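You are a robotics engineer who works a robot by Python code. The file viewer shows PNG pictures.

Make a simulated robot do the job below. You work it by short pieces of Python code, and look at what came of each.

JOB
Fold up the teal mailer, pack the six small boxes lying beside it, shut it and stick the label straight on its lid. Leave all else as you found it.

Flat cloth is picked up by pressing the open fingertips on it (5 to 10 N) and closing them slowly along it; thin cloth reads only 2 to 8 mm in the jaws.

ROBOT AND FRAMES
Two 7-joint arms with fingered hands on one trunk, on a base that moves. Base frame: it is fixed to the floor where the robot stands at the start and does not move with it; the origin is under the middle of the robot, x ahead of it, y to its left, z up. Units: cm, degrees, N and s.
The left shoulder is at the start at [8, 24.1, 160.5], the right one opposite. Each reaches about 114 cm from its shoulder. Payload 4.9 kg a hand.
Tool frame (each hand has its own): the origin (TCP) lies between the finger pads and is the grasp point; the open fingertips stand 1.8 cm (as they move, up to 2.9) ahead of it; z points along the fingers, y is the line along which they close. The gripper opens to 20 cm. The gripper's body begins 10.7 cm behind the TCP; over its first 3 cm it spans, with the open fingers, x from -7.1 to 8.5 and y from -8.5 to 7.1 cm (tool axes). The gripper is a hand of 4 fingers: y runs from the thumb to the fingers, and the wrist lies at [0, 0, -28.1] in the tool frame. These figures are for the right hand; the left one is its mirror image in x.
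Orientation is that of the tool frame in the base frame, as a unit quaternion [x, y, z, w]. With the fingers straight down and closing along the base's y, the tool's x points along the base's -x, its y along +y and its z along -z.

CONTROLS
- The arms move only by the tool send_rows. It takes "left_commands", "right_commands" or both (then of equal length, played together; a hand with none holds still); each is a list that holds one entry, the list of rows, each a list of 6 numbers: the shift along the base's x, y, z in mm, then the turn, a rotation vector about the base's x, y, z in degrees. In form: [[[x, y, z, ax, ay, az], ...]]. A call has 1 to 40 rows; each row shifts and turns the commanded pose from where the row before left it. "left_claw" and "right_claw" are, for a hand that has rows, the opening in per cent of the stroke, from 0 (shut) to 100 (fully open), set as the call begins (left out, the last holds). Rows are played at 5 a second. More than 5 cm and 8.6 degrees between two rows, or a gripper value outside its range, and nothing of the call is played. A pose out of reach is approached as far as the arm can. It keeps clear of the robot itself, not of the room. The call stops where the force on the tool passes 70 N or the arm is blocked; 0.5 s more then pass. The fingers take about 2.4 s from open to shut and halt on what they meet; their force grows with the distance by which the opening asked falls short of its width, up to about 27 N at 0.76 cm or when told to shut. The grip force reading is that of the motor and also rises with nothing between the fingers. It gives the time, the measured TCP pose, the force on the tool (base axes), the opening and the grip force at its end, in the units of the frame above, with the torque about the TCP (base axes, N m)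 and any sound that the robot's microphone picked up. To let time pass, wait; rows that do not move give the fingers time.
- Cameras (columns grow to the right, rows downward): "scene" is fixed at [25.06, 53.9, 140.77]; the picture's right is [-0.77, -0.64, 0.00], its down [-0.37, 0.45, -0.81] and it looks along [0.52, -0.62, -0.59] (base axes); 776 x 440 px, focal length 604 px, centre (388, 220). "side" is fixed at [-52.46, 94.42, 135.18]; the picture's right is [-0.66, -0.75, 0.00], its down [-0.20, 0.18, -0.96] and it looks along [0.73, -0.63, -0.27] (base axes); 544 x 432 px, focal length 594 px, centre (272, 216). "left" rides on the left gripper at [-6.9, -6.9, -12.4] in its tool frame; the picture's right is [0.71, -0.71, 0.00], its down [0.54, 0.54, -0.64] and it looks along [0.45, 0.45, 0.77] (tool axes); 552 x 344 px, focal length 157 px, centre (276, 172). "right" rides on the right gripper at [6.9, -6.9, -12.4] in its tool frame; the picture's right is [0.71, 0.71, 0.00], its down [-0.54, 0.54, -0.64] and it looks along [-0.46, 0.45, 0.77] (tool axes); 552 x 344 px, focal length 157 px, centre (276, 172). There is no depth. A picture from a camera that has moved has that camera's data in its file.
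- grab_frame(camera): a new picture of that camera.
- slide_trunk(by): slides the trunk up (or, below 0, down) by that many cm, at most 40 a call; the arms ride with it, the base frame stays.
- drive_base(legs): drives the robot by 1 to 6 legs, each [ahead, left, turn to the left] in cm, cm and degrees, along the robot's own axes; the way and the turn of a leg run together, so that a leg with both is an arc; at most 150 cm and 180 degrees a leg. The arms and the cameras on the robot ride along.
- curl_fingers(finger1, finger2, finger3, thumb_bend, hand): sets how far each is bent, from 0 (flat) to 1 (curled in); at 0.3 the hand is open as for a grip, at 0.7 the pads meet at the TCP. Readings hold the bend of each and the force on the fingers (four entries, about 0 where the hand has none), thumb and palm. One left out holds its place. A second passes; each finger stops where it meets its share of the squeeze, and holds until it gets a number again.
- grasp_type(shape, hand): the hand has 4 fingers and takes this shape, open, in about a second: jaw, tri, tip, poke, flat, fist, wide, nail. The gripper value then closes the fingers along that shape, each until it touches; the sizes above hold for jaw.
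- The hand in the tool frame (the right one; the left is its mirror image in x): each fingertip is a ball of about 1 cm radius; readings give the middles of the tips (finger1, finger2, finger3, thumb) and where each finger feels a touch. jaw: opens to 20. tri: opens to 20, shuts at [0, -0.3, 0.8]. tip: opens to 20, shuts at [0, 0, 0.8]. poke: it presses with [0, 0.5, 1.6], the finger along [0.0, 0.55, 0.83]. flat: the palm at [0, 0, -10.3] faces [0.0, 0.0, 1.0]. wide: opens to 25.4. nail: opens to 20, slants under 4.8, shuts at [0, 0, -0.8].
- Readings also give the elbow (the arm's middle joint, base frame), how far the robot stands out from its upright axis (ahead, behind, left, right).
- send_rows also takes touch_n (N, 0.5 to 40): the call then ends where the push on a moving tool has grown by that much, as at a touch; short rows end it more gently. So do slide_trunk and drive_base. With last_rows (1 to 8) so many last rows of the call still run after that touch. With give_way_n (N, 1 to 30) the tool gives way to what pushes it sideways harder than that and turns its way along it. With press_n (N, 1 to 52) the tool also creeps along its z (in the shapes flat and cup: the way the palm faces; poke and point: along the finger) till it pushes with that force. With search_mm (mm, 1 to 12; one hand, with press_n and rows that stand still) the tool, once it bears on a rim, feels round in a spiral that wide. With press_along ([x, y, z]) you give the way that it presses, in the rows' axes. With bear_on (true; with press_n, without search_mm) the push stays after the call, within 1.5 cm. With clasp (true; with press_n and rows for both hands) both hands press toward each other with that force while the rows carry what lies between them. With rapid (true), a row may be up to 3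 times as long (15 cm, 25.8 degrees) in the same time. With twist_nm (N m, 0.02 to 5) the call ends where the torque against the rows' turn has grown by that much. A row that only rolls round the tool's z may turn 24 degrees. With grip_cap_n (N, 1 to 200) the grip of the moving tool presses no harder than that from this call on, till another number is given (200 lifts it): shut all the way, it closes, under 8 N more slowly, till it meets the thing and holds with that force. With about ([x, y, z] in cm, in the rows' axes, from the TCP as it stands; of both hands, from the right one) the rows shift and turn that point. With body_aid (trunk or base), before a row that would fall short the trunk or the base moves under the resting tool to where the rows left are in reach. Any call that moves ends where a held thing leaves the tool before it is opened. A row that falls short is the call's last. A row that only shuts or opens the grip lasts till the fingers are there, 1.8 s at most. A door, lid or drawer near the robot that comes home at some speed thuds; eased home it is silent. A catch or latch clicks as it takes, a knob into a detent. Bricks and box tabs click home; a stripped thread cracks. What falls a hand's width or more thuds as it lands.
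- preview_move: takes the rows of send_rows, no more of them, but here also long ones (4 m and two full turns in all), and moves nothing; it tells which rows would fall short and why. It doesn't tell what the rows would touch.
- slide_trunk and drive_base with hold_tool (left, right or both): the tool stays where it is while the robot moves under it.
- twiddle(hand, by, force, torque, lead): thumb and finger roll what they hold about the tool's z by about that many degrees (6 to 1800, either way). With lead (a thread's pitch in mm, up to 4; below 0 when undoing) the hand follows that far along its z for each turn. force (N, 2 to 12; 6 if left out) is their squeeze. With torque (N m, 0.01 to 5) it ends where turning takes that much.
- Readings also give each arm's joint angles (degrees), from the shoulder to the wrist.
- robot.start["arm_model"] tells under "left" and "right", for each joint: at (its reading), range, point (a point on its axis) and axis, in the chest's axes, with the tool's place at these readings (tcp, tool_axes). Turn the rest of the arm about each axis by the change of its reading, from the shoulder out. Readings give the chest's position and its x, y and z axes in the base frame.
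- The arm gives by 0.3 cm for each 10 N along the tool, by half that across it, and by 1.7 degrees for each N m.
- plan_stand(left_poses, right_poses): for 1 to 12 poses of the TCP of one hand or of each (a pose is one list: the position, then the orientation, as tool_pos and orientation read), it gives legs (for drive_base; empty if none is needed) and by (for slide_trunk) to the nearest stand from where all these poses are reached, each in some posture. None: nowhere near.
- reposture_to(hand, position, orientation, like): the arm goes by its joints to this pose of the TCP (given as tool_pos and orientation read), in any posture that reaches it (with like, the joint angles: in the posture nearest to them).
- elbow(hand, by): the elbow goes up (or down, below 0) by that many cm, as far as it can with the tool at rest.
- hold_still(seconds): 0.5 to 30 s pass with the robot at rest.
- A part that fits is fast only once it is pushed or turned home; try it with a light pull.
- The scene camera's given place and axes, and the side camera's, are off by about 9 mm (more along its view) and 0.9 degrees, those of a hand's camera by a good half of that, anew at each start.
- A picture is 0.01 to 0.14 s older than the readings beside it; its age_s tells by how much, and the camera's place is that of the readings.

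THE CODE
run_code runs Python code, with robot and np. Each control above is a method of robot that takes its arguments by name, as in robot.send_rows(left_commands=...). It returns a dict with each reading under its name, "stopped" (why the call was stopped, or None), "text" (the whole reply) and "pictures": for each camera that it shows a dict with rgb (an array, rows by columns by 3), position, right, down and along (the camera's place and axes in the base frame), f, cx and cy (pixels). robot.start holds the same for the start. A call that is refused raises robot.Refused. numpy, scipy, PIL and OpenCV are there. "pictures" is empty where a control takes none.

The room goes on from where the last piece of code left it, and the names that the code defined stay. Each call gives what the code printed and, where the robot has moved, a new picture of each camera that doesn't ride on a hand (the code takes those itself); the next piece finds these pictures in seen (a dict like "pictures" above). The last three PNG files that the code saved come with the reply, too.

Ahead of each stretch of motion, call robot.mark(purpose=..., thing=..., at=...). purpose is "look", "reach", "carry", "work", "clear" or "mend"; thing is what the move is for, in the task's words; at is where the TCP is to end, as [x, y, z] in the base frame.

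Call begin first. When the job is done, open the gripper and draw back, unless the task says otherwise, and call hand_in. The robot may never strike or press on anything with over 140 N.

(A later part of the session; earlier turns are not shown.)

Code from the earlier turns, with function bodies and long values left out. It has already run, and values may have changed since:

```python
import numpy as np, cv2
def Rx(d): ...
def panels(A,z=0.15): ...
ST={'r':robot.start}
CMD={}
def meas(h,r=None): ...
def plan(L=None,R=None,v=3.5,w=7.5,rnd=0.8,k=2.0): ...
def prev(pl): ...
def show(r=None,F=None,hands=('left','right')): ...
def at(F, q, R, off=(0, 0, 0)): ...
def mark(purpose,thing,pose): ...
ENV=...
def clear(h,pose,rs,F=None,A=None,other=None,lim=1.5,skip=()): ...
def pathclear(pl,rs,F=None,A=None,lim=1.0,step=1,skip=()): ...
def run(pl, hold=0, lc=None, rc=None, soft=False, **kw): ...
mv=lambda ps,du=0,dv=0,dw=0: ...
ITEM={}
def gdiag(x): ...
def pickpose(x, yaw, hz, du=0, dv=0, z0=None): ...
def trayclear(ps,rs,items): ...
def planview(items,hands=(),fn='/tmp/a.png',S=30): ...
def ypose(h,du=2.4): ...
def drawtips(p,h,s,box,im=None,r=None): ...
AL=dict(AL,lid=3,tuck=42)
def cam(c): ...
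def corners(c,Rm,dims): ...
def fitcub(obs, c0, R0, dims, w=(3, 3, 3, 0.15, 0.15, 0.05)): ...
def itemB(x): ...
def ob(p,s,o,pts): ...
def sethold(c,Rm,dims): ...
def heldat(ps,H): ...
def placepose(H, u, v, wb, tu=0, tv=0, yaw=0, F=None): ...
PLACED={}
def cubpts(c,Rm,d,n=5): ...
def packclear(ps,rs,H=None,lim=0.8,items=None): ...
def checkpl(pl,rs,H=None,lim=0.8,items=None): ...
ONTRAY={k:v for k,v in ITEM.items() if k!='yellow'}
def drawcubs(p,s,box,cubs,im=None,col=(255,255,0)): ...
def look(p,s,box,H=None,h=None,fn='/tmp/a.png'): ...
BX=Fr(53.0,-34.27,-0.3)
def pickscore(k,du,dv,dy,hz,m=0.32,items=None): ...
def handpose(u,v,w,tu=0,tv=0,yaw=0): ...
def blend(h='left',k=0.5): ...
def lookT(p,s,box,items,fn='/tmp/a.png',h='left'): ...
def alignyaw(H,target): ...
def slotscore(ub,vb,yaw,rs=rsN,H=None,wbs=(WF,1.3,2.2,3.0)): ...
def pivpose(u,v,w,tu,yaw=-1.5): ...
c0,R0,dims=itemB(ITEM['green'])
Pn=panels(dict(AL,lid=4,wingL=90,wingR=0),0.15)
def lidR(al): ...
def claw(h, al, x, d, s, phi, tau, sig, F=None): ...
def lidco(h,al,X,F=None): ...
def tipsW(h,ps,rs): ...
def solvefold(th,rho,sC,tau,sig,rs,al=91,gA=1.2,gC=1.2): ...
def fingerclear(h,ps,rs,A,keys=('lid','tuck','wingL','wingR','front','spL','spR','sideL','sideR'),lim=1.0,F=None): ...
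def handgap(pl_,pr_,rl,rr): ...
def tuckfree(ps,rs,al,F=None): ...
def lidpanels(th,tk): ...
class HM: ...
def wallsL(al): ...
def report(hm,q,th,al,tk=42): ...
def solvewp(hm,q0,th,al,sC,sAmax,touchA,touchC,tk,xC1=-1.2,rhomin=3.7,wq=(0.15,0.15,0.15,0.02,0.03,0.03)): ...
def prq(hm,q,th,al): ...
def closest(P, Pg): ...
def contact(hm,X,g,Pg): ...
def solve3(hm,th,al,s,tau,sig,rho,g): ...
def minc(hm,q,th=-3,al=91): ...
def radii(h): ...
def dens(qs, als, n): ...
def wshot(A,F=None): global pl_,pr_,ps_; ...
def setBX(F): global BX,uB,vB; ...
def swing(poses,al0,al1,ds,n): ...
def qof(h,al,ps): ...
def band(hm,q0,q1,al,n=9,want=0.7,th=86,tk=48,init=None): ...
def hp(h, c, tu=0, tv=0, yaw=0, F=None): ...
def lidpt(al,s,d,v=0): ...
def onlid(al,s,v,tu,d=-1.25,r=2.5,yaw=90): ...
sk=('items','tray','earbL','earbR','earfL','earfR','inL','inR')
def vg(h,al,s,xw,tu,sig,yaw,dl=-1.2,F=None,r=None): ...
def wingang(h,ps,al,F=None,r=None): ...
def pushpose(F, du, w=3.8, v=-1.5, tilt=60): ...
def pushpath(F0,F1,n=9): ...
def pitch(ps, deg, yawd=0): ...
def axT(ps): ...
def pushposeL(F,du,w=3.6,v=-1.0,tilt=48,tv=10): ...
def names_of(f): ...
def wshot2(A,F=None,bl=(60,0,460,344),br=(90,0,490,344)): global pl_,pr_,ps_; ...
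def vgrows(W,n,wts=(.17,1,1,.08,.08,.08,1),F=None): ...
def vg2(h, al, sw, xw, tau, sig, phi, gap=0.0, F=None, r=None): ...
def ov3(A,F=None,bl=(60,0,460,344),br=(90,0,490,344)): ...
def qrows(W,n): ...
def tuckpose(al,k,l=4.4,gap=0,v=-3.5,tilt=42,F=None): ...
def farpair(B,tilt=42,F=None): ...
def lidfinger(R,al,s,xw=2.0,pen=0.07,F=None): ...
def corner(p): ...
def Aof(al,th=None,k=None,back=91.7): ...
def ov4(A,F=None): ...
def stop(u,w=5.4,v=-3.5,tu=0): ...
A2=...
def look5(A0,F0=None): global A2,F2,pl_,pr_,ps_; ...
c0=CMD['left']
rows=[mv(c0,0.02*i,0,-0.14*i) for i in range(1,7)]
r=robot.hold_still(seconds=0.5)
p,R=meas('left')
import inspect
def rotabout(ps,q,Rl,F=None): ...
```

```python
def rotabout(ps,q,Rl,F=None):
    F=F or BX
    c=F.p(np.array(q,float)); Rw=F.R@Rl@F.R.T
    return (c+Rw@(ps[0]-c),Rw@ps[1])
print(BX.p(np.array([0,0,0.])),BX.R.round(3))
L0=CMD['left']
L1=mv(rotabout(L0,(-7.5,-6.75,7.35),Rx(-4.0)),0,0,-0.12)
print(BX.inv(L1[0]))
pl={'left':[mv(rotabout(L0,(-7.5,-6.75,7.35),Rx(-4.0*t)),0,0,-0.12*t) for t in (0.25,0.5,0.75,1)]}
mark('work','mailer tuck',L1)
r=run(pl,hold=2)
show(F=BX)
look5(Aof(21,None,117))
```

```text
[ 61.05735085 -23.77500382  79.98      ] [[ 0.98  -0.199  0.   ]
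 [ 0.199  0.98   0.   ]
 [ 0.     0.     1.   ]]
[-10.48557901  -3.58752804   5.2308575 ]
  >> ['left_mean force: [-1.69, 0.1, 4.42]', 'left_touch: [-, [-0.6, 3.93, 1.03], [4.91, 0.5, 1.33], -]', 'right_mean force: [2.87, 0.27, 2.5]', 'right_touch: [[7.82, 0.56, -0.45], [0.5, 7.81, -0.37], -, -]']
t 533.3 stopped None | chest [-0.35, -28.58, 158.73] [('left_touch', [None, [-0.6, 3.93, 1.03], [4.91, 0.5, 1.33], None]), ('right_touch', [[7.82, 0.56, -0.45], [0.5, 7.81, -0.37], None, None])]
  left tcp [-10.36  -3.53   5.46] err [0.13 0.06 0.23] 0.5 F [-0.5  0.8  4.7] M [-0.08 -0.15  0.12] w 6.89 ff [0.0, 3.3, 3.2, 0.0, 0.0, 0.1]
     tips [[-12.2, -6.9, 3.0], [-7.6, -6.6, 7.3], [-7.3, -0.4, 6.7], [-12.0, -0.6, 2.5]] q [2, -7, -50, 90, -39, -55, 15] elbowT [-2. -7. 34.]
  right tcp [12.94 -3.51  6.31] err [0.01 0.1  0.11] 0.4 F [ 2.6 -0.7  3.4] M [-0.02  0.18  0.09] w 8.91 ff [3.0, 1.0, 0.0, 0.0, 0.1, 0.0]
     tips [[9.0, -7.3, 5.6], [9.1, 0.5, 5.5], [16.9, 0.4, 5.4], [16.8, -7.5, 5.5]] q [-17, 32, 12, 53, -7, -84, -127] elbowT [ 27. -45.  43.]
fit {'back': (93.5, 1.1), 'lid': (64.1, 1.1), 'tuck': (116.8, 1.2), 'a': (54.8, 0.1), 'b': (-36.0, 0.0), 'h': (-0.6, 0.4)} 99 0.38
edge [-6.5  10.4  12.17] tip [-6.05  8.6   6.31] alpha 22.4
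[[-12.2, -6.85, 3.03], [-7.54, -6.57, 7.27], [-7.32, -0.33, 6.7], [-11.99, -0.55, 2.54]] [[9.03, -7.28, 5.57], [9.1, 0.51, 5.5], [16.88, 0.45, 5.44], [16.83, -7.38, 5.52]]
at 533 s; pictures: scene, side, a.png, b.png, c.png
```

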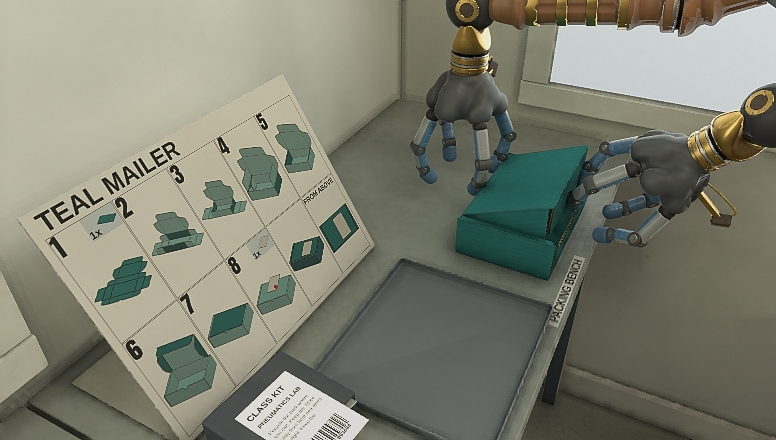

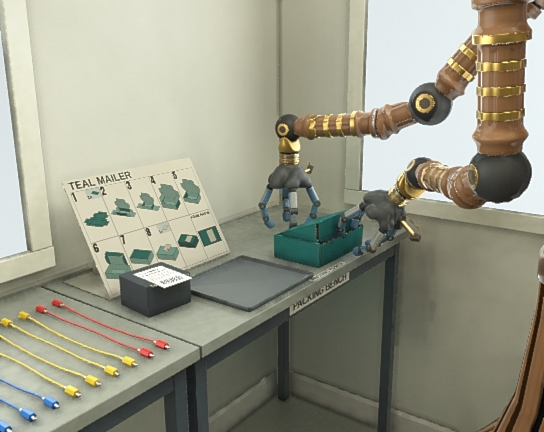

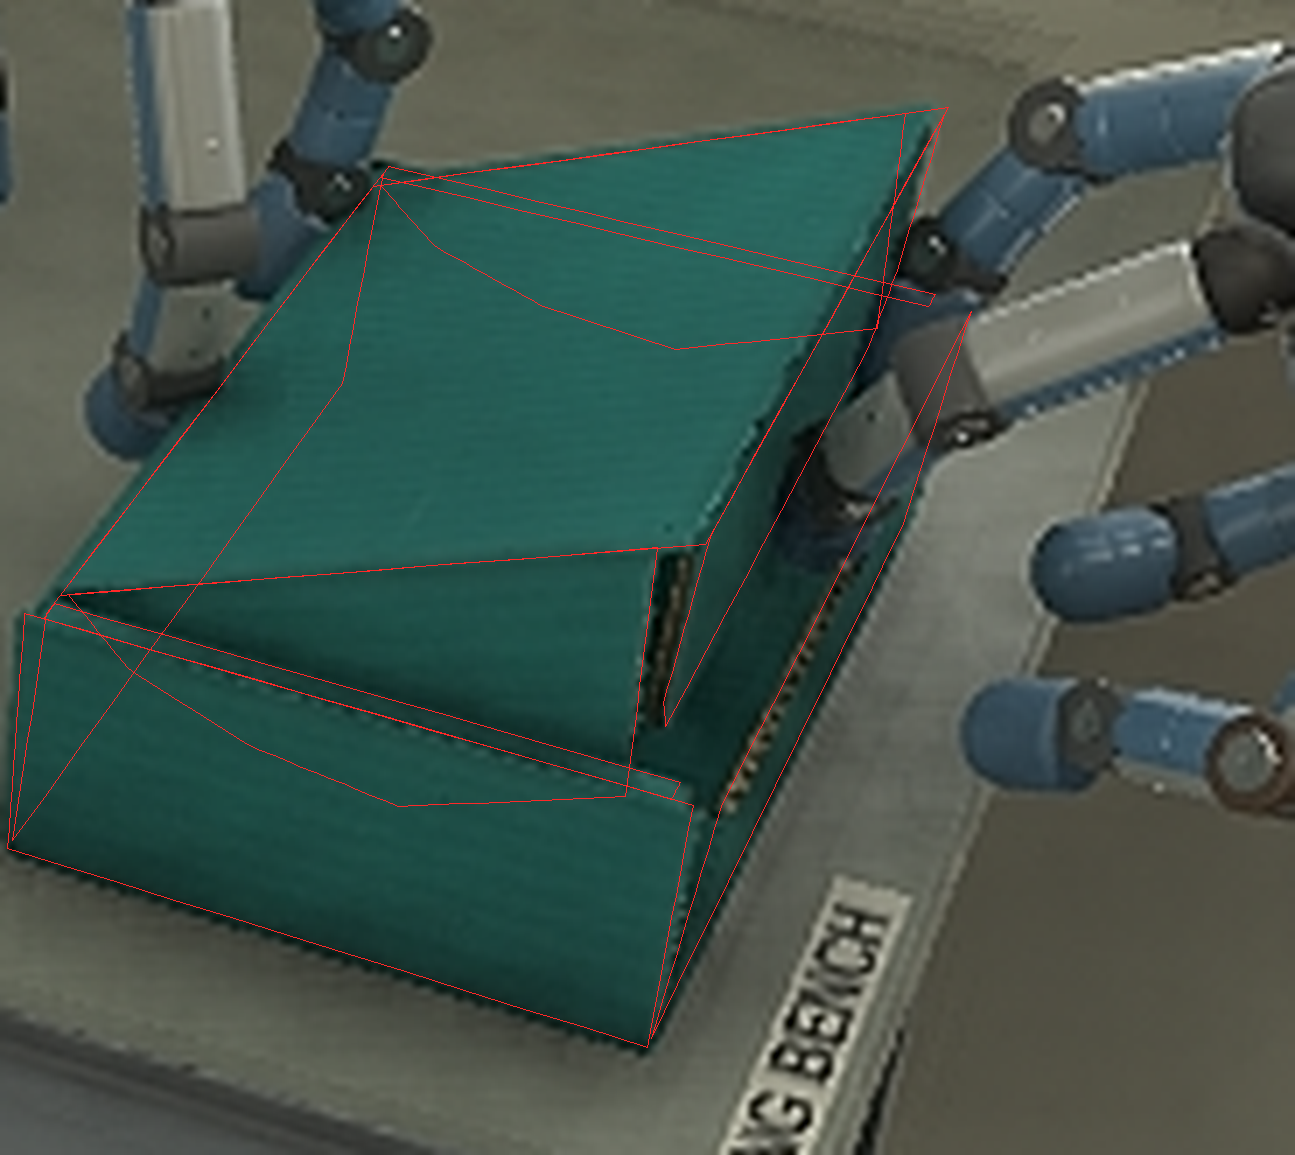

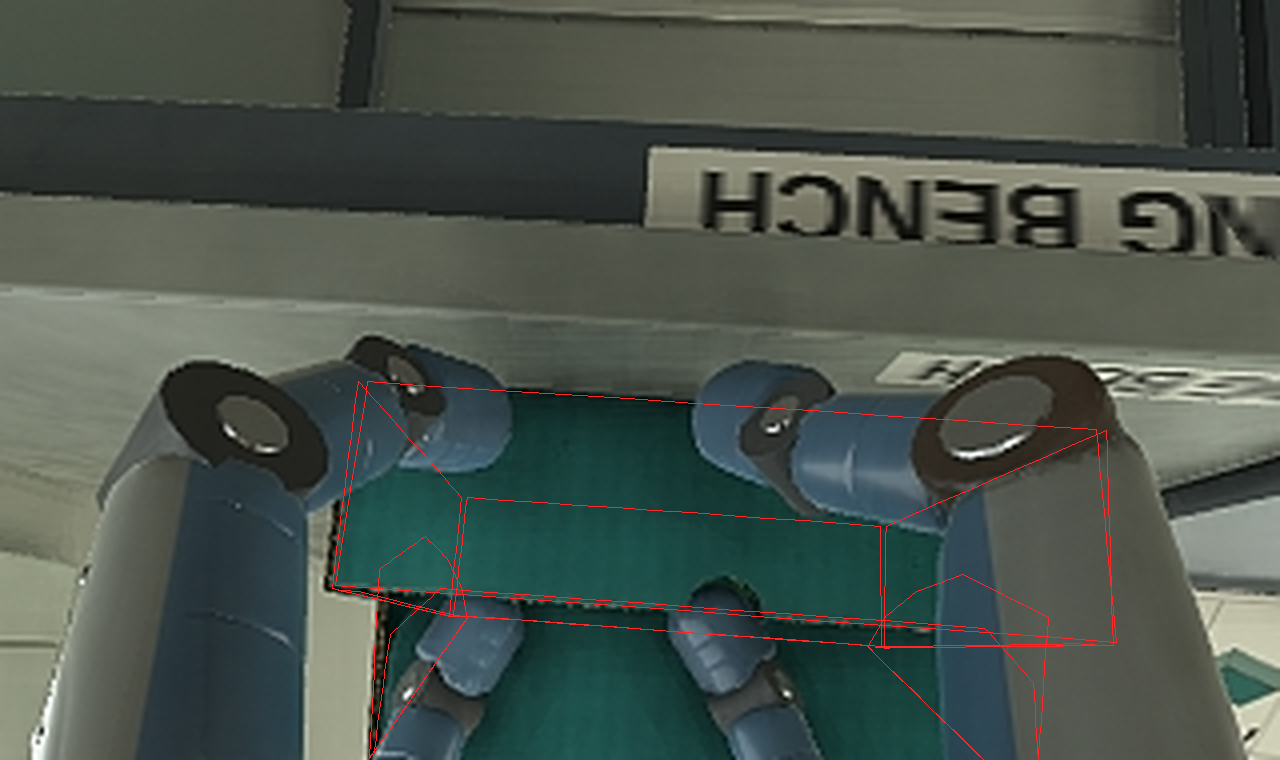

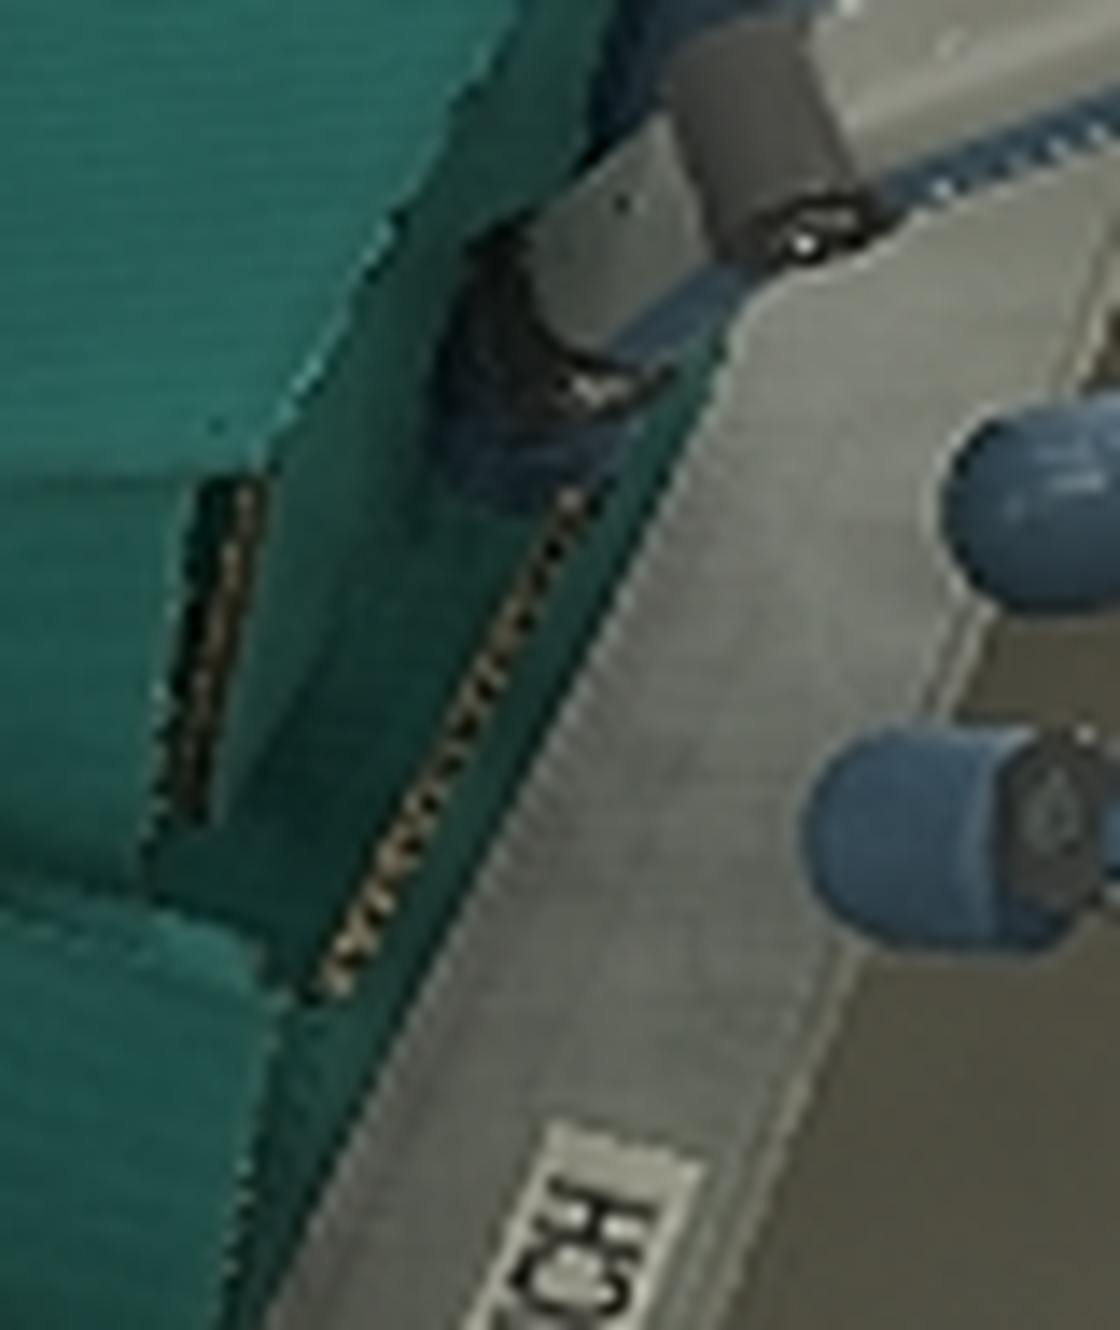

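```python
import types
names=[k for k,v in globals().items() if not k.startswith('_') and not isinstance(v,(types.FunctionType,types.ModuleType,type))]
print(len(names)); print(names)
import glob,os
print(sorted([(round(os.path.getmtime(f)),f) for f in glob.glob('/tmp/*.png')])[-40:])
```

```text
538
['robot', 'seen', 'P', 'c', 'r', 'p', 'src', 'dst', 'H', 'out', 'S', 'R_', 'L_', 'r0', 'h', 't', 'im', 's_', 'd_', 'r_', 'plane', 'free', 'tl', 'tr', 'known', 'cams', 'x0', 'sol', 'Q', 'cov', 'C0', 'lib', 'TH', 'RT', 'ZT', 'TF', 'DOWN', 'AM', 'ch', 'roll', 'R', 'best', 'az', 'tilt', 'pos', 'lib2', 'DU', 'DV', 'HW', 'VE', 'VL', 'LL', 'LT', 'HS', 'SP', 'LI', 'UI', 'BX', 'sc', 'sd', 'nm', 'u', 'v', 'z', 'lib3', 'ST', 'CMD', 'stand', 'TIP2', 'Rhov', 'Lhov', 'pl', 'q', 'pts', 'rr', 'Pl', 'Pr', 'Ps', 'Pd', 'c0', 'c1', 'c2', 'off', 'Pl2', 'Pr2', 'Ps2', 'Pd2', 'r2', 'views', 'd0', 'x', 'Ts', 'it', 'F', 'obs', 'vi', 'pc', 'si', 'k', 'X', 'o', 's', 'XCAL', 'V', 'AE', 'goal', 'B1', 'dcur', 'TC', 'p0', 'R0', 'loc', 'Rloc', 'lib4', 'ENV', 'CARD', 'LF3', 'RTH', 'pose', 'RR', 'LF2', 'RL', 'gL', 'gR', 'views2', 'BXv2', 'B2', 'zl', 'zr', 'a1', 'b1', 'a2', 'b2', 'a3', 'b3', 'RR2', 'a4', 'b4', 'views3', 'allv', 'Fs', 'Xs', 'fi', 'XC2', 'UE', 'RH', 'TIP20', 'wait', 'ins', 'pit', 'phi', 'pL', 'RLc', 'pR', 'RRc', 'Ft', 'ins2', 'BXn', 'NS', 'ALL', 'BXf', 'A', 'i', 'a0', 'LT20', 'hl', 'FAR', 'out1', 'plL', 'V0', 'l0', 'rsL', 'AA', 'rad', 'N', 'XB', 'NEAR', 'tot', 'A2', 'tots', 'pcs', 'F2', 'S_', 'TIP10', 'ps', 'w1', 'plA', 'old', 'plB', 'F2T', 'th', 'be', 'pr', 'st0', 'mid', 'ths', 'arc', 'pL_', 'pR_', 'A1', 'pS', 'rad_', 'nm_', 'way', 'pl2', 'F1', 'tip0', 'Rl', 'd', 'bes', 'F3T', 'rs85', 'al', 'n', 'rs', 'pD', 'pn', 'wl', 'r3', 'rsG', 'TH_', 'G', 'Aup', 'sw', 'K', 'Ar', 'ret', 'K0', 'K1', 'K2', 'F1b',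 'w0', 'A0', 'Ac', 'rsN', 'F1T', 'W1', 'W2', 'rsP', 'w', 'tp', 'ph', 'L', 'G2', 'W3', 'F3C', 'pp', 'y', 'f3', 'tgt', 'vB', 'uB', 'rows', 'a', 'tipsL', 'm', 'dlt', 'C', 'CAMo', 'AL', 'BX1', 'dz', 'W_', 'oldL', 'oldR', 'Rw', 'Lw', 'pics', 'wayL', 'names', 'Fn', 'An', 'pp_', 'BXo', 'v_', 'u_', 't_', 'TIPL', 'wayR', 'w_', 'p_end', 'ps0', 'rowsR', 'pe', 'vs', 'hm', 'py', 'RTH_', 'rsH', 'UT', 'AR', 'entry', 'A_', 'seq1', 'UT2', 'tp_', 'seq2', 'back', 'lift', 'ok', 'AS', 'rs_', 'seq', 'cur', 'c0_', 'Fn2', 'An2', 'HU', 'HWW', 'steps', 'dr', 'rho', 'Sc', 'Wc', 'fa', 'col', 'st_', 'hook', 'SC', 'SD', 'obsI', 'ITEM', 'z0', 'bt', 'PRr', 'obsS', 'obsR', 'keys', 'Z0', 'a_', 'b_', 'qa', 'qb', 'an', 'rr_', 'l', 'RIM', 'COL', 'du', 'dv', 'e1', 'e2', 'hov', 'At', 'PL', 'PS', 'PD', 'PR', 'A0_', 'Af', 'o2', 'A2_', 'cmdtrue', 'w2', 'w3', 'g0', 'ff', 'BN', 'g1', 'p_', 'Rp', 'flat', 'up1', 'park', 'yh', 'yg', 'dims', 'cY', 'RY', 'HD', 'PLACED', 'ONTRAY', 'end', 'tg', 'c_', 'WF', 'rh', 'rg', 'cR', 'RR_', 'yw', 'topY', 'oh', 'og', 'cO', 'RO', 'dy', 'Rm', 'Hp', 'tv', 'pg', 'n1', 'cb', 'Rb', 'cP', 'RP', 'topO', 'bh', 'bg', 'cB_', 'RB_', 'ub', 'wb', 'ft', 'res_', 'pre', 'piv', 'cS', 'RS', 'HS_', 'pv', 'gg', 'gh', 'cG', 'RG', 'topB', 'fin', 'Pn', 'HG', 'tau', 'sig', 'sC', 'lo', 'hi', 'Lc', 'ok_', 'hg', 'fc', 'good', 'WO', 't0', 'rA1', 'rC1', 'rC2', 'q0', 'ea', 'eb', 'qc', 'ec', 'ps_', 'pr_', 'pd_', 'rsW', 'WP', 'dA', 'tc', 'wing', 'lid', 'tuck', 'TAB', 'WQ', 'qA', 'LA', 'RA', 'Lp', 'full', 'b', 'pl_', 'qs', 'pl1', 'pl3', 'pl4', 'qn', 'r1', 'hm2', 'tk', 'aN', 'qR', 'qL', 'hmR', 'hmL', 'init', 'QX', 'tu', 'ex', 'e0', 'plX', 'plY', 'sk', 'rest', 'ps2', 'hd', 'F0', 'dw', 'wa', 'rV', 'FT', 'xw', 'yaw', 'dl', 'rsx', 'EL', 'ER', 'plE', 'P0', 'SL', 'sv', 'plF', 'chain', 'tailL', 'tailR', 'am', 'SR', 'pl5',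 'plG', 'mine', 'pl6', 'pl7', 'n_', 'P_', 'HMV', 'cw', 'WA', 'plA2', 'WB', 'plB2', 'qs_', 'WC', 'plC2', 'rT', 'rel', 'WR', 'T0', 'll', 'plD', 'als', 'Rend', 'sl', 'tt', 'sweep', 'p1', 'chg', 'ST1', 'plH', 'B0', 'path', 'L0', 'L1']
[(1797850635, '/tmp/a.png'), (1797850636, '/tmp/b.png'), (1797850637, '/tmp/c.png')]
at 533 s; pictures: none, as the robot has not moved
```

```python
print(ITEM); print(PLACED); print(dims); print(ONTRAY)
for k,v in panels(A2).items(): print(k,np.round(v,1).tolist())
print(Pn.keys() if isinstance(Pn,dict) else type(Pn))
```

```text
{'orange': array([ 63.81799665,  -8.26229705, -38.70045633,   5.59151648,
         3.92397064,   2.3018942 ]), 'green': array([ 51.67742384, -13.25941324, -39.90415908,   5.45670748,
         4.44644936,   1.78152724]), 'purple': array([63.27613773, -0.81693645, 25.78354949,  6.45351029,  3.47457505,
        1.93673902]), 'red': array([49.99041067, -6.68443916, 16.355555  ,  4.52269531,  3.50302843,
        1.6301419 ]), 'blue': array([54.331719  ,  1.02969939, 66.58060413,  5.96371192,  4.44760157,
        2.63054564]), 'yellow': array([ 48.18630086,   2.3705479 , -77.41726461,   7.00868501,
         3.51962735,   2.05064109])}
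{'yellow': (array([ 57.6320317 , -16.54881825,  81.505     ]), array([[ 0.2113248 ,  0.97741589,  0.        ],
       [-0.97741589,  0.2113248 ,  0.        ],
       [ 0.        ,  0.        ,  1.        ]]), array([7.00868501, 3.51962735, 2.05064109])), 'red': (array([ 57.94260591, -16.07601421,  83.345     ]), array([[-0.23683815, -0.97154912,  0.        ],
       [ 0.97154912, -0.23683815,  0.        ],
       [ 0.        ,  0.        ,  1.        ]]), array([4.52269531, 3.50302843, 1.6301419 ])), 'orange': (array([ 60.0469362 , -28.45651476,  81.58      ]), array([[-0.18566662, -0.9826128 ,  0.        ],
       [ 0.9826128 , -0.18566662,  0.        ],
       [ 0.        ,  0.        ,  1.        ]]), array([5.59151648, 3.92397064, 2.3018942 ])), 'purple': (array([ 60.06721493, -28.55443704,  83.73      ]), array([[-0.2027873 , -0.97922281,  0.        ],
       [ 0.97922281, -0.2027873 ,  0.        ],
       [ 0.        ,  0.        ,  1.        ]]), array([6.45351029, 3.47457505, 1.93673902])), 'blue': (array([ 61.83538505, -21.80565386,  81.79      ]), array([[ 0.97553454, -0.2198462 ,  0.        ],
       [ 0.2198462 ,  0.97553454,  0.        ],
       [ 0.        ,  0.        ,  1.        ]]), array([5.96371192, 4.44760157, 2.63054564])), 'green': (array([ 63.09649965, -21.23812417,  84.        ]), array([[-0.2027873 , -0.97922281,  0.        ],
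       [ 0.97922281, -0.2027873 ,  0.        ],
       [ 0.        ,  0.        ,  1.        ]]), array([5.45670748, 4.44644936, 1.78152724]))}
[5.45670748 4.44644936 1.78152724]
{}
base [[7.4, 11.5, 0.2], [7.4, -11.5, 0.2], [-7.4, -11.5, 0.2], [-7.4, 11.5, 0.2]]
back [[7.4, 11.2, 0.2], [7.0, 11.2, 6.6], [7.0, -11.2, 6.6], [7.4, -11.2, 0.2]]
earbL [[7.4, 11.2, 0.3], [0.4, 11.2, -0.1], [0.1, 11.2, 4.2], [2.3, 11.2, 5.8], [7.0, 11.2, 6.4]]
earbR [[7.4, -11.2, 0.3], [0.4, -11.2, -0.1], [0.1, -11.2, 4.2], [2.3, -11.2, 5.8], [7.0, -11.2, 6.4]]
lid [[7.0, 10.4, 6.6], [-6.5, 10.4, 12.2], [-6.5, -10.4, 12.2], [7.0, -10.4, 6.6]]
tuck [[-6.5, 10.0, 12.2], [-6.2, 10.0, 7.9], [-6.1, 8.6, 6.3], [-6.1, -8.6, 6.3], [-6.2, -10.0, 7.9], [-6.5, -10.0, 12.2]]
wingL [[6.8, 10.4, 6.7], [5.3, 10.5, 5.3], [2.3, 10.6, 4.2], [-1.2, 10.7, 3.9], [-5.9, 10.7, 5.8], [-5.6, 10.4, 11.8]]
wingR [[6.8, -10.4, 6.7], [5.3, -10.5, 5.3], [2.3, -10.6, 4.2], [-1.2, -10.7, 3.9], [-5.9, -10.7, 5.8], [-5.6, -10.4, 11.8]]
front [[-7.4, 11.2, 0.2], [-7.9, 11.2, 6.6], [-7.9, -11.2, 6.6], [-7.4, -11.2, 0.2]]
earfL [[-7.4, 11.2, 0.3], [-0.4, 11.2, 0.8], [-0.8, 11.2, 5.2], [-3.2, 11.2, 6.4], [-7.9, 11.2, 6.4]]
earfR [[-7.4, -11.2, 0.3], [-0.4, -11.2, 0.8], [-0.8, -11.2, 5.2], [-3.2, -11.2, 6.4], [-7.9, -11.2, 6.4]]
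sideL [[7.4, 11.5, 0.2], [7.4, 11.5, 6.6], [-7.4, 11.5, 6.6], [-7.4, 11.5, 0.2]]
spL [[7.0, 11.5, 6.6], [7.0, 10.8, 6.6], [-7.0, 10.8, 6.6], [-7.0, 11.5, 6.6]]
inL [[7.0, 10.8, 6.6], [7.0, 10.8, 0.3], [-7.0, 10.8, 0.3], [-7.0, 10.8, 6.6]]
sideR [[7.4, -11.5, 0.2], [7.4, -11.5, 6.6], [-7.4, -11.5, 6.6], [-7.4, -11.5, 0.2]]
spR [[7.0, -11.5, 6.6], [7.0, -10.8, 6.6], [-7.0, -10.8, 6.6], [-7.0, -11.5, 6.6]]
inR [[7.0, -10.8, 6.6], [7.0, -10.8, 0.3], [-7.0, -10.8, 0.3], [-7.0, -10.8, 6.6]]
dict_keys(['base', 'back', 'earbL', 'earbR', 'lid', 'tuck', 'wingL', 'wingR', 'front', 'earfL', 'earfR', 'sideL', 'spL', 'inL', 'sideR', 'spR', 'inR'])
at 533 s; pictures: none, as the robot has not moved
```

```python
HG=np.array([7.05,0,6.6])
R0=CMD['right']
sL=9.5; vv=-1.0
def lidhand(al,s=sL,v=vv,d=-1.42,tu=3): return onlid(al,s,v,tu,d=d,r=5.5)
WR=[mv(R0,0.35,0,1.5),mv(R0,0.0,0.3,4.6),lidhand(22.3,6.5,d=-3.2),lidhand(22.3,d=-2.7),lidhand(22.3,d=-1.6)]
plA=plan(R=WR,v=2.0,rnd=0.8)
print(len(plA['right']))
for p in plA['right']: print(BX.inv(p[0]).round(2))
rsx={'left':[4.5]*4,'right':[5.5]*4}
print(radii('left'),radii('right'))
pathclear(plA,rsx,BX,Aof(22.3,87,117,93.3),lim=1.5,skip=sk)
plB={'right':[lidhand(a) for a in (22,21,20,19,18)]}
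pathclear(plB,rsx,BX,lambda i:Aof((22,21,20,19,18)[i],87,117,93.3),lim=3,skip=sk)
for a in (22,20,18,16,14):
    print(a,clear('left',meas('left'),[4.5]*4,BX,Aof(a,87,a+90+np.degrees(np.arctan2(-6.3-lidpt(a,14.6,0)[0],lidpt(a,14.6,0)[2]-6.8)),93.3),lim=0.8,skip=sk))
print(prev({'right':plA['right']+plB['right']}))
```

```text
10
[13.11 -3.61  6.96]
[13.14 -3.52  8.49]
[12.75 -3.28 10.22]
[11.51 -2.83 11.26]
[ 9.75 -2.24 11.84]
[ 7.99 -1.64 12.41]
[ 6.2  -1.17 12.96]
[ 4.37 -1.   13.37]
[ 3.06 -1.   13.3 ]
[ 2.71 -1.   12.69]
(array([4.48, 4.46, 4.45, 4.4 ]), array([0.73, 0.74, 0.92, 0.84])) (array([5.5 , 5.54, 5.52, 5.51]), array([0.78, 0.81, 0.83, 0.79]))
0 r {'back': (0.6, 'f1dist'), 'lid': (0.6, 'f1dist')}
1 r {'back': (1.4, 'f1tip'), 'lid': (1.4, 'f1tip')}
8 r {'lid': (1.2, 'f1tip')}
9 r {'lid': (0.5, 'f1tip')}
0 r {'lid': (0.3, 'f1tip')}
1 r {'lid': (0.3, 'f1tip')}
2 r {'lid': (0.3, 'f1tip'), 'otherhand': (4.9, 'f1mid')}
3 r {'lid': (0.3, 'f1tip'), 'otherhand': (4.8, 'f1mid')}
4 r {'lid': (0.3, 'f1tip'), 'otherhand': (4.7, 'f1mid')}
22 {'tuck': (-0.0, 'f3tip'), 'front': (-0.6, 'f3tip')}
20 {'tuck': (-0.0, 'f3tip'), 'front': (-0.6, 'f3tip')}
18 {'lid': (0.6, 'f2mid'), 'tuck': (-0.0, 'f3tip'), 'front': (-0.6, 'f3tip')}
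16 {'lid': (0.3, 'f2mid'), 'tuck': (-0.0, 'f3tip'), 'front': (-0.6, 'f3tip')}
14 {'lid': (0.0, 'f2dist'), 'tuck': (-0.1, 'f2dist'), 'front': (-0.6, 'f3tip')}
preview 15 rows: every row is in reach
right fingertips at the last pose, as now bent (base frame): [[60.5, -28.9, 90.9], [59.0, -21.2, 90.8], [66.6, -19.7, 91.2], [68.1, -27.3, 91.3]]
None
at 533 s; pictures: scene, side
```

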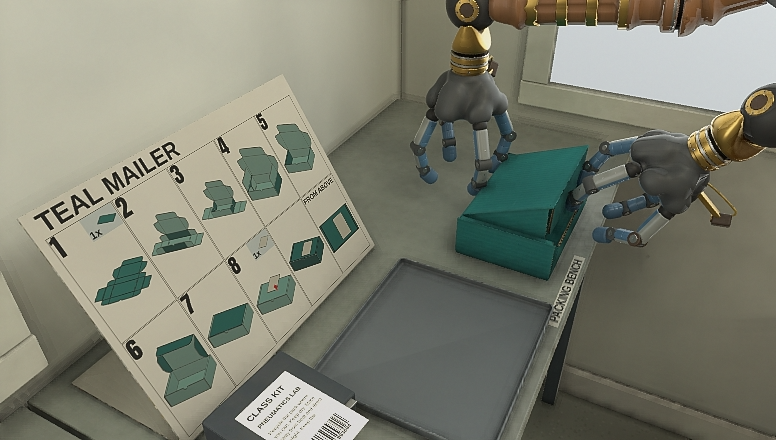

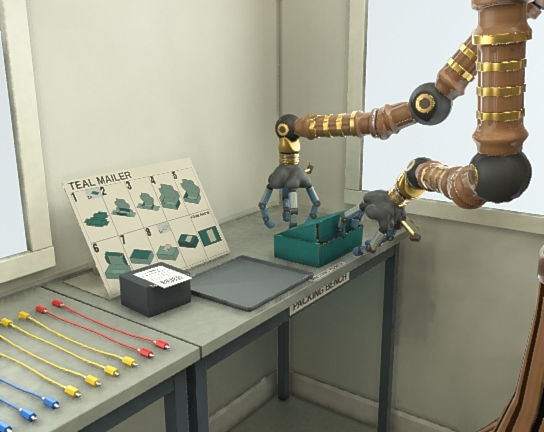

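```python
mark('reach','mailer lid',lidhand(22))
r=run({'right':plA['right']+[lidhand(22.0)]},hold=2)
show(F=BX)
look5(Aof(22,None,117))
```

```text
>> ['left_mean force: [-0.92, 0.51, 4.42]', 'left_touch: [-, [-0.53, 3.81, 0.86], [4.9, 0.43, 1.21], -]', 'right_mean force: [0.04, 0.25, 1.35]', 'right_touch: [[5.39, 0.57, 1.96], -, -, -]']
t 536.0 stopped None | chest [-0.51, -28.71, 158.74] [('left_touch', [None, [-0.53, 3.81, 0.86], [4.9, 0.43, 1.21], None]), ('right_touch', [[5.39, 0.57, 1.96], None, None, None])]
  left tcp [-10.31  -3.51   5.43] err [0.17 0.08 0.2 ] 0.5 F [-0.8 -0.   3.6] M [-0.02 -0.11  0.13] w 6.92 ff [0.1, 3.0, 3.7, 0.1, 0.0, 0.0]
     tips [[-12.2, -6.9, 3.0], [-7.5, -6.6, 7.2], [-7.3, -0.3, 6.7], [-12.0, -0.5, 2.5]] q [2, -7, -50, 89, -39, -55, 15] elbowT [-2. -7. 34.]
  right tcp [ 2.55 -0.84 12.57] err [-0.07  0.16  0.09] 0.3 F [ 0.5 -0.6  0.6] M [0.02 0.03 0.01] w 8.9 ff [0.3, 0.2, 0.0, 0.1, 0.1, 0.1]
     tips [[-1.3, -4.7, 11.6], [-1.2, 3.0, 11.5], [6.5, 3.1, 11.9], [6.5, -4.8, 12.0]] q [-23, 15, 10, 87, -4, -99, -121] elbowT [ 16. -47.  36.]
fit {'back': (93.6, 0.8), 'lid': (63.8, 0.8), 'tuck': (116.1, 1.1), 'a': (54.9, 0.1), 'b': (-36.2, 0.0), 'h': (-0.8, 0.2)} 134 0.37
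edge [-6.5 10.4 12.2] tip [-6.14  8.6   6.34] alpha 22.6
[[-12.25, -6.72, 3.0], [-7.59, -6.42, 7.24], [-7.44, -0.14, 6.73], [-12.06, -0.41, 2.51]] [[-1.4, -4.5, 11.61], [-1.35, 3.21, 11.49], [6.36, 3.32, 11.92], [6.39, -4.51, 11.99]]
at 536 s; pictures: scene, side, a.png, b.png, c.png
```

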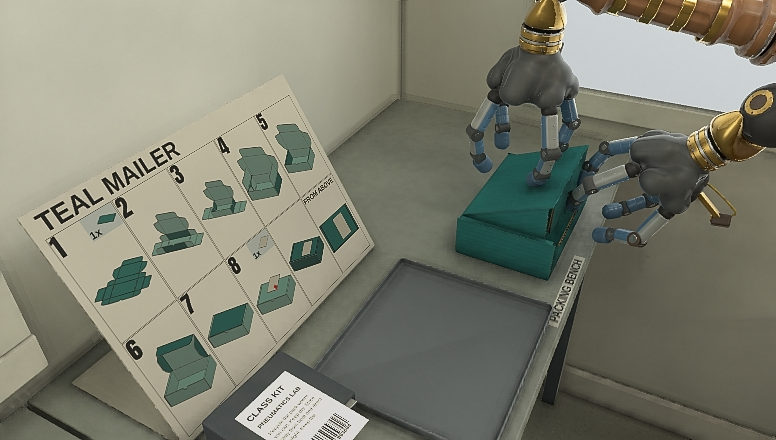

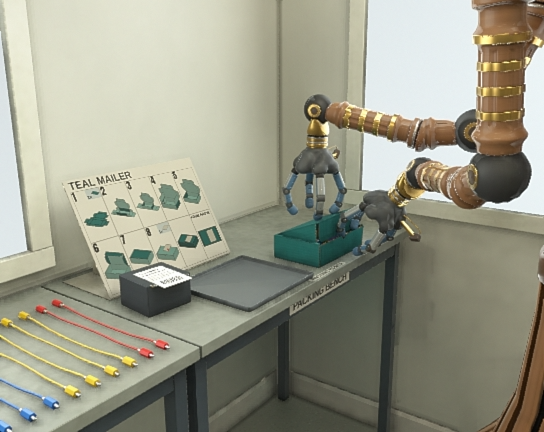

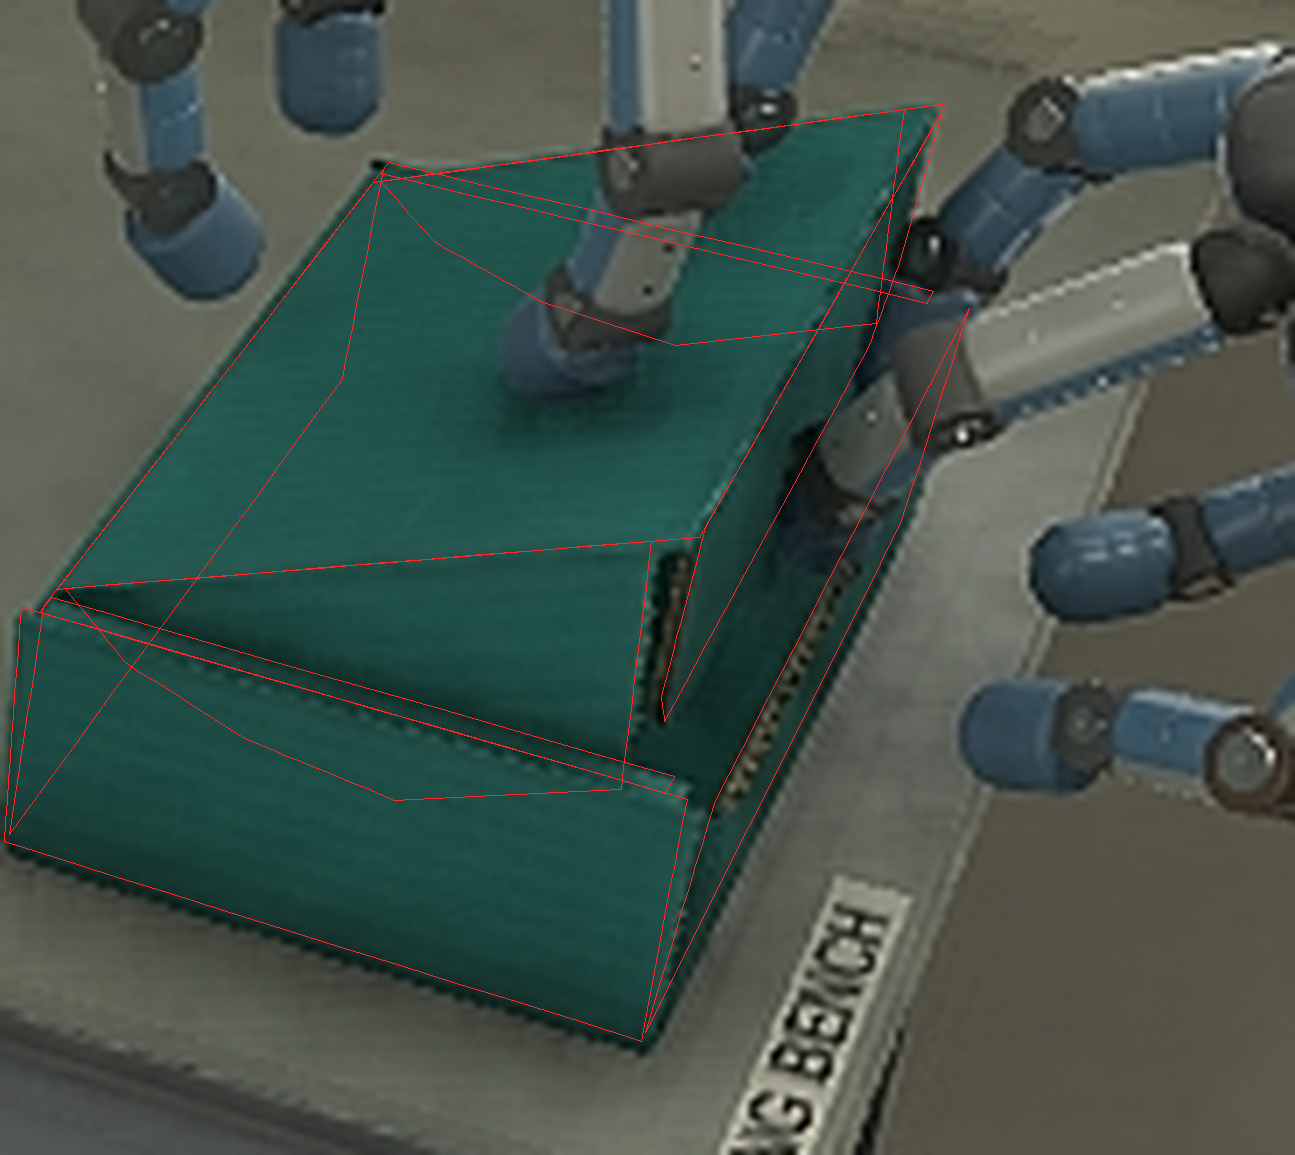

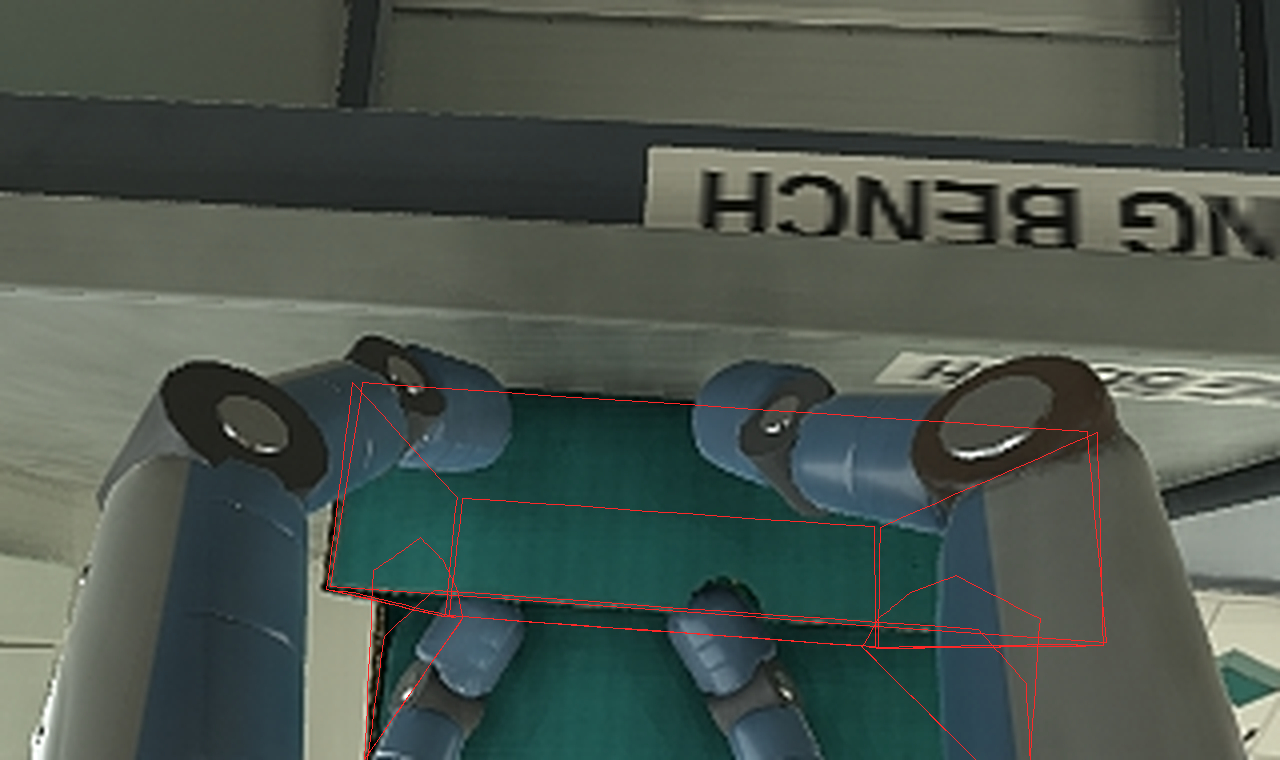

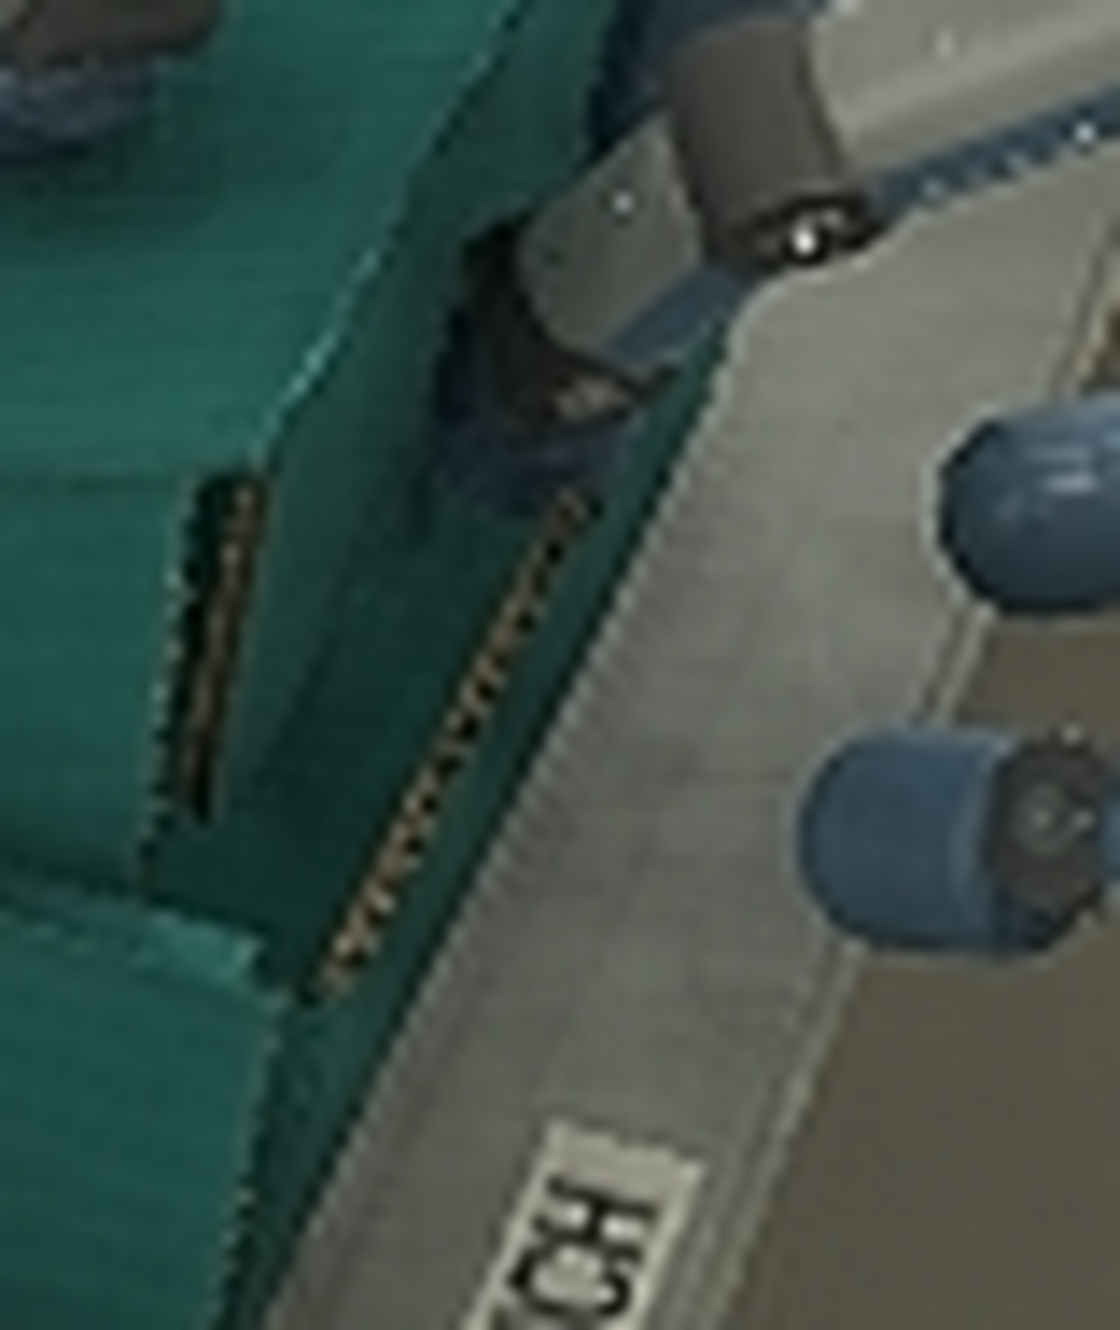

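```python
mark('work','mailer lid',lidhand(15.5))
r=run({'right':[lidhand(a) for a in (20.5,19,17.2,15.5)]},hold=2)
show(F=BX)
look5(Aof(18,None,117))
```

```text
>> ['left_mean force: [-0.36, 0.09, 3.01]', 'left_touch: [-, [-0.29, 4.25, 1.02], [4.75, 0.43, 1.1], -]', 'right_mean force: [2.37, 0.18, 5.06]', 'right_touch: [[5.29, 0.51, 1.86], [0.55, 5.29, 1.91], -, -]']
t 537.7 stopped None | chest [-0.5, -28.71, 158.74] [('left_touch', [None, [-0.29, 4.25, 1.02], [4.75, 0.43, 1.1], None]), ('right_touch', [[5.29, 0.51, 1.86], [0.55, 5.29, 1.91], None, None])]
  left tcp [-10.41  -3.59   5.45] err [ 0.07 -0.    0.22] 0.4 F [-1.3  0.2  3.2] M [-0.11 -0.1   0.14] w 6.88 ff [0.1, 6.9, 3.3, 0.0, 0.0, 0.0]
     tips [[-12.3, -6.9, 3.0], [-7.6, -6.7, 7.3], [-7.4, -0.4, 6.7], [-12.1, -0.6, 2.5]] q [2, -7, -50, 90, -39, -55, 15] elbowT [-2. -7. 34.]
  right tcp [ 2.16 -0.92 11.78] err [0.05 0.08 0.27] 0.5 F [ 3.1 -1.3  6. ] M [-0.07  0.19  0.01] w 8.99 ff [3.4, 3.1, 0.1, 0.1, 0.0, 0.1]
     tips [[-1.6, -4.8, 11.0], [-1.5, 3.0, 10.8], [6.1, 3.0, 11.1], [6.1, -4.8, 11.2]] q [-23, 14, 10, 86, -3, -98, -121] elbowT [ 15. -46.  36.]
fit {'back': (93.8, 0.9), 'lid': (67.9, 0.9), 'tuck': (116.9, 1.6), 'a': (54.9, 0.1), 'b': (-36.2, 0.0), 'h': (-0.9, 0.2)} 148 0.59
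edge [-6.9  10.4  11.19] tip [-6.03  8.6   5.38] alpha 18.3
[[-12.39, -6.78, 3.04], [-7.71, -6.47, 7.25], [-7.57, -0.19, 6.74], [-12.21, -0.48, 2.53]] [[-1.71, -4.56, 10.97], [-1.61, 3.19, 10.84], [5.93, 3.28, 11.11], [5.97, -4.56, 11.18]]
at 538 s; pictures: scene, side, a.png, b.png, c.png
```

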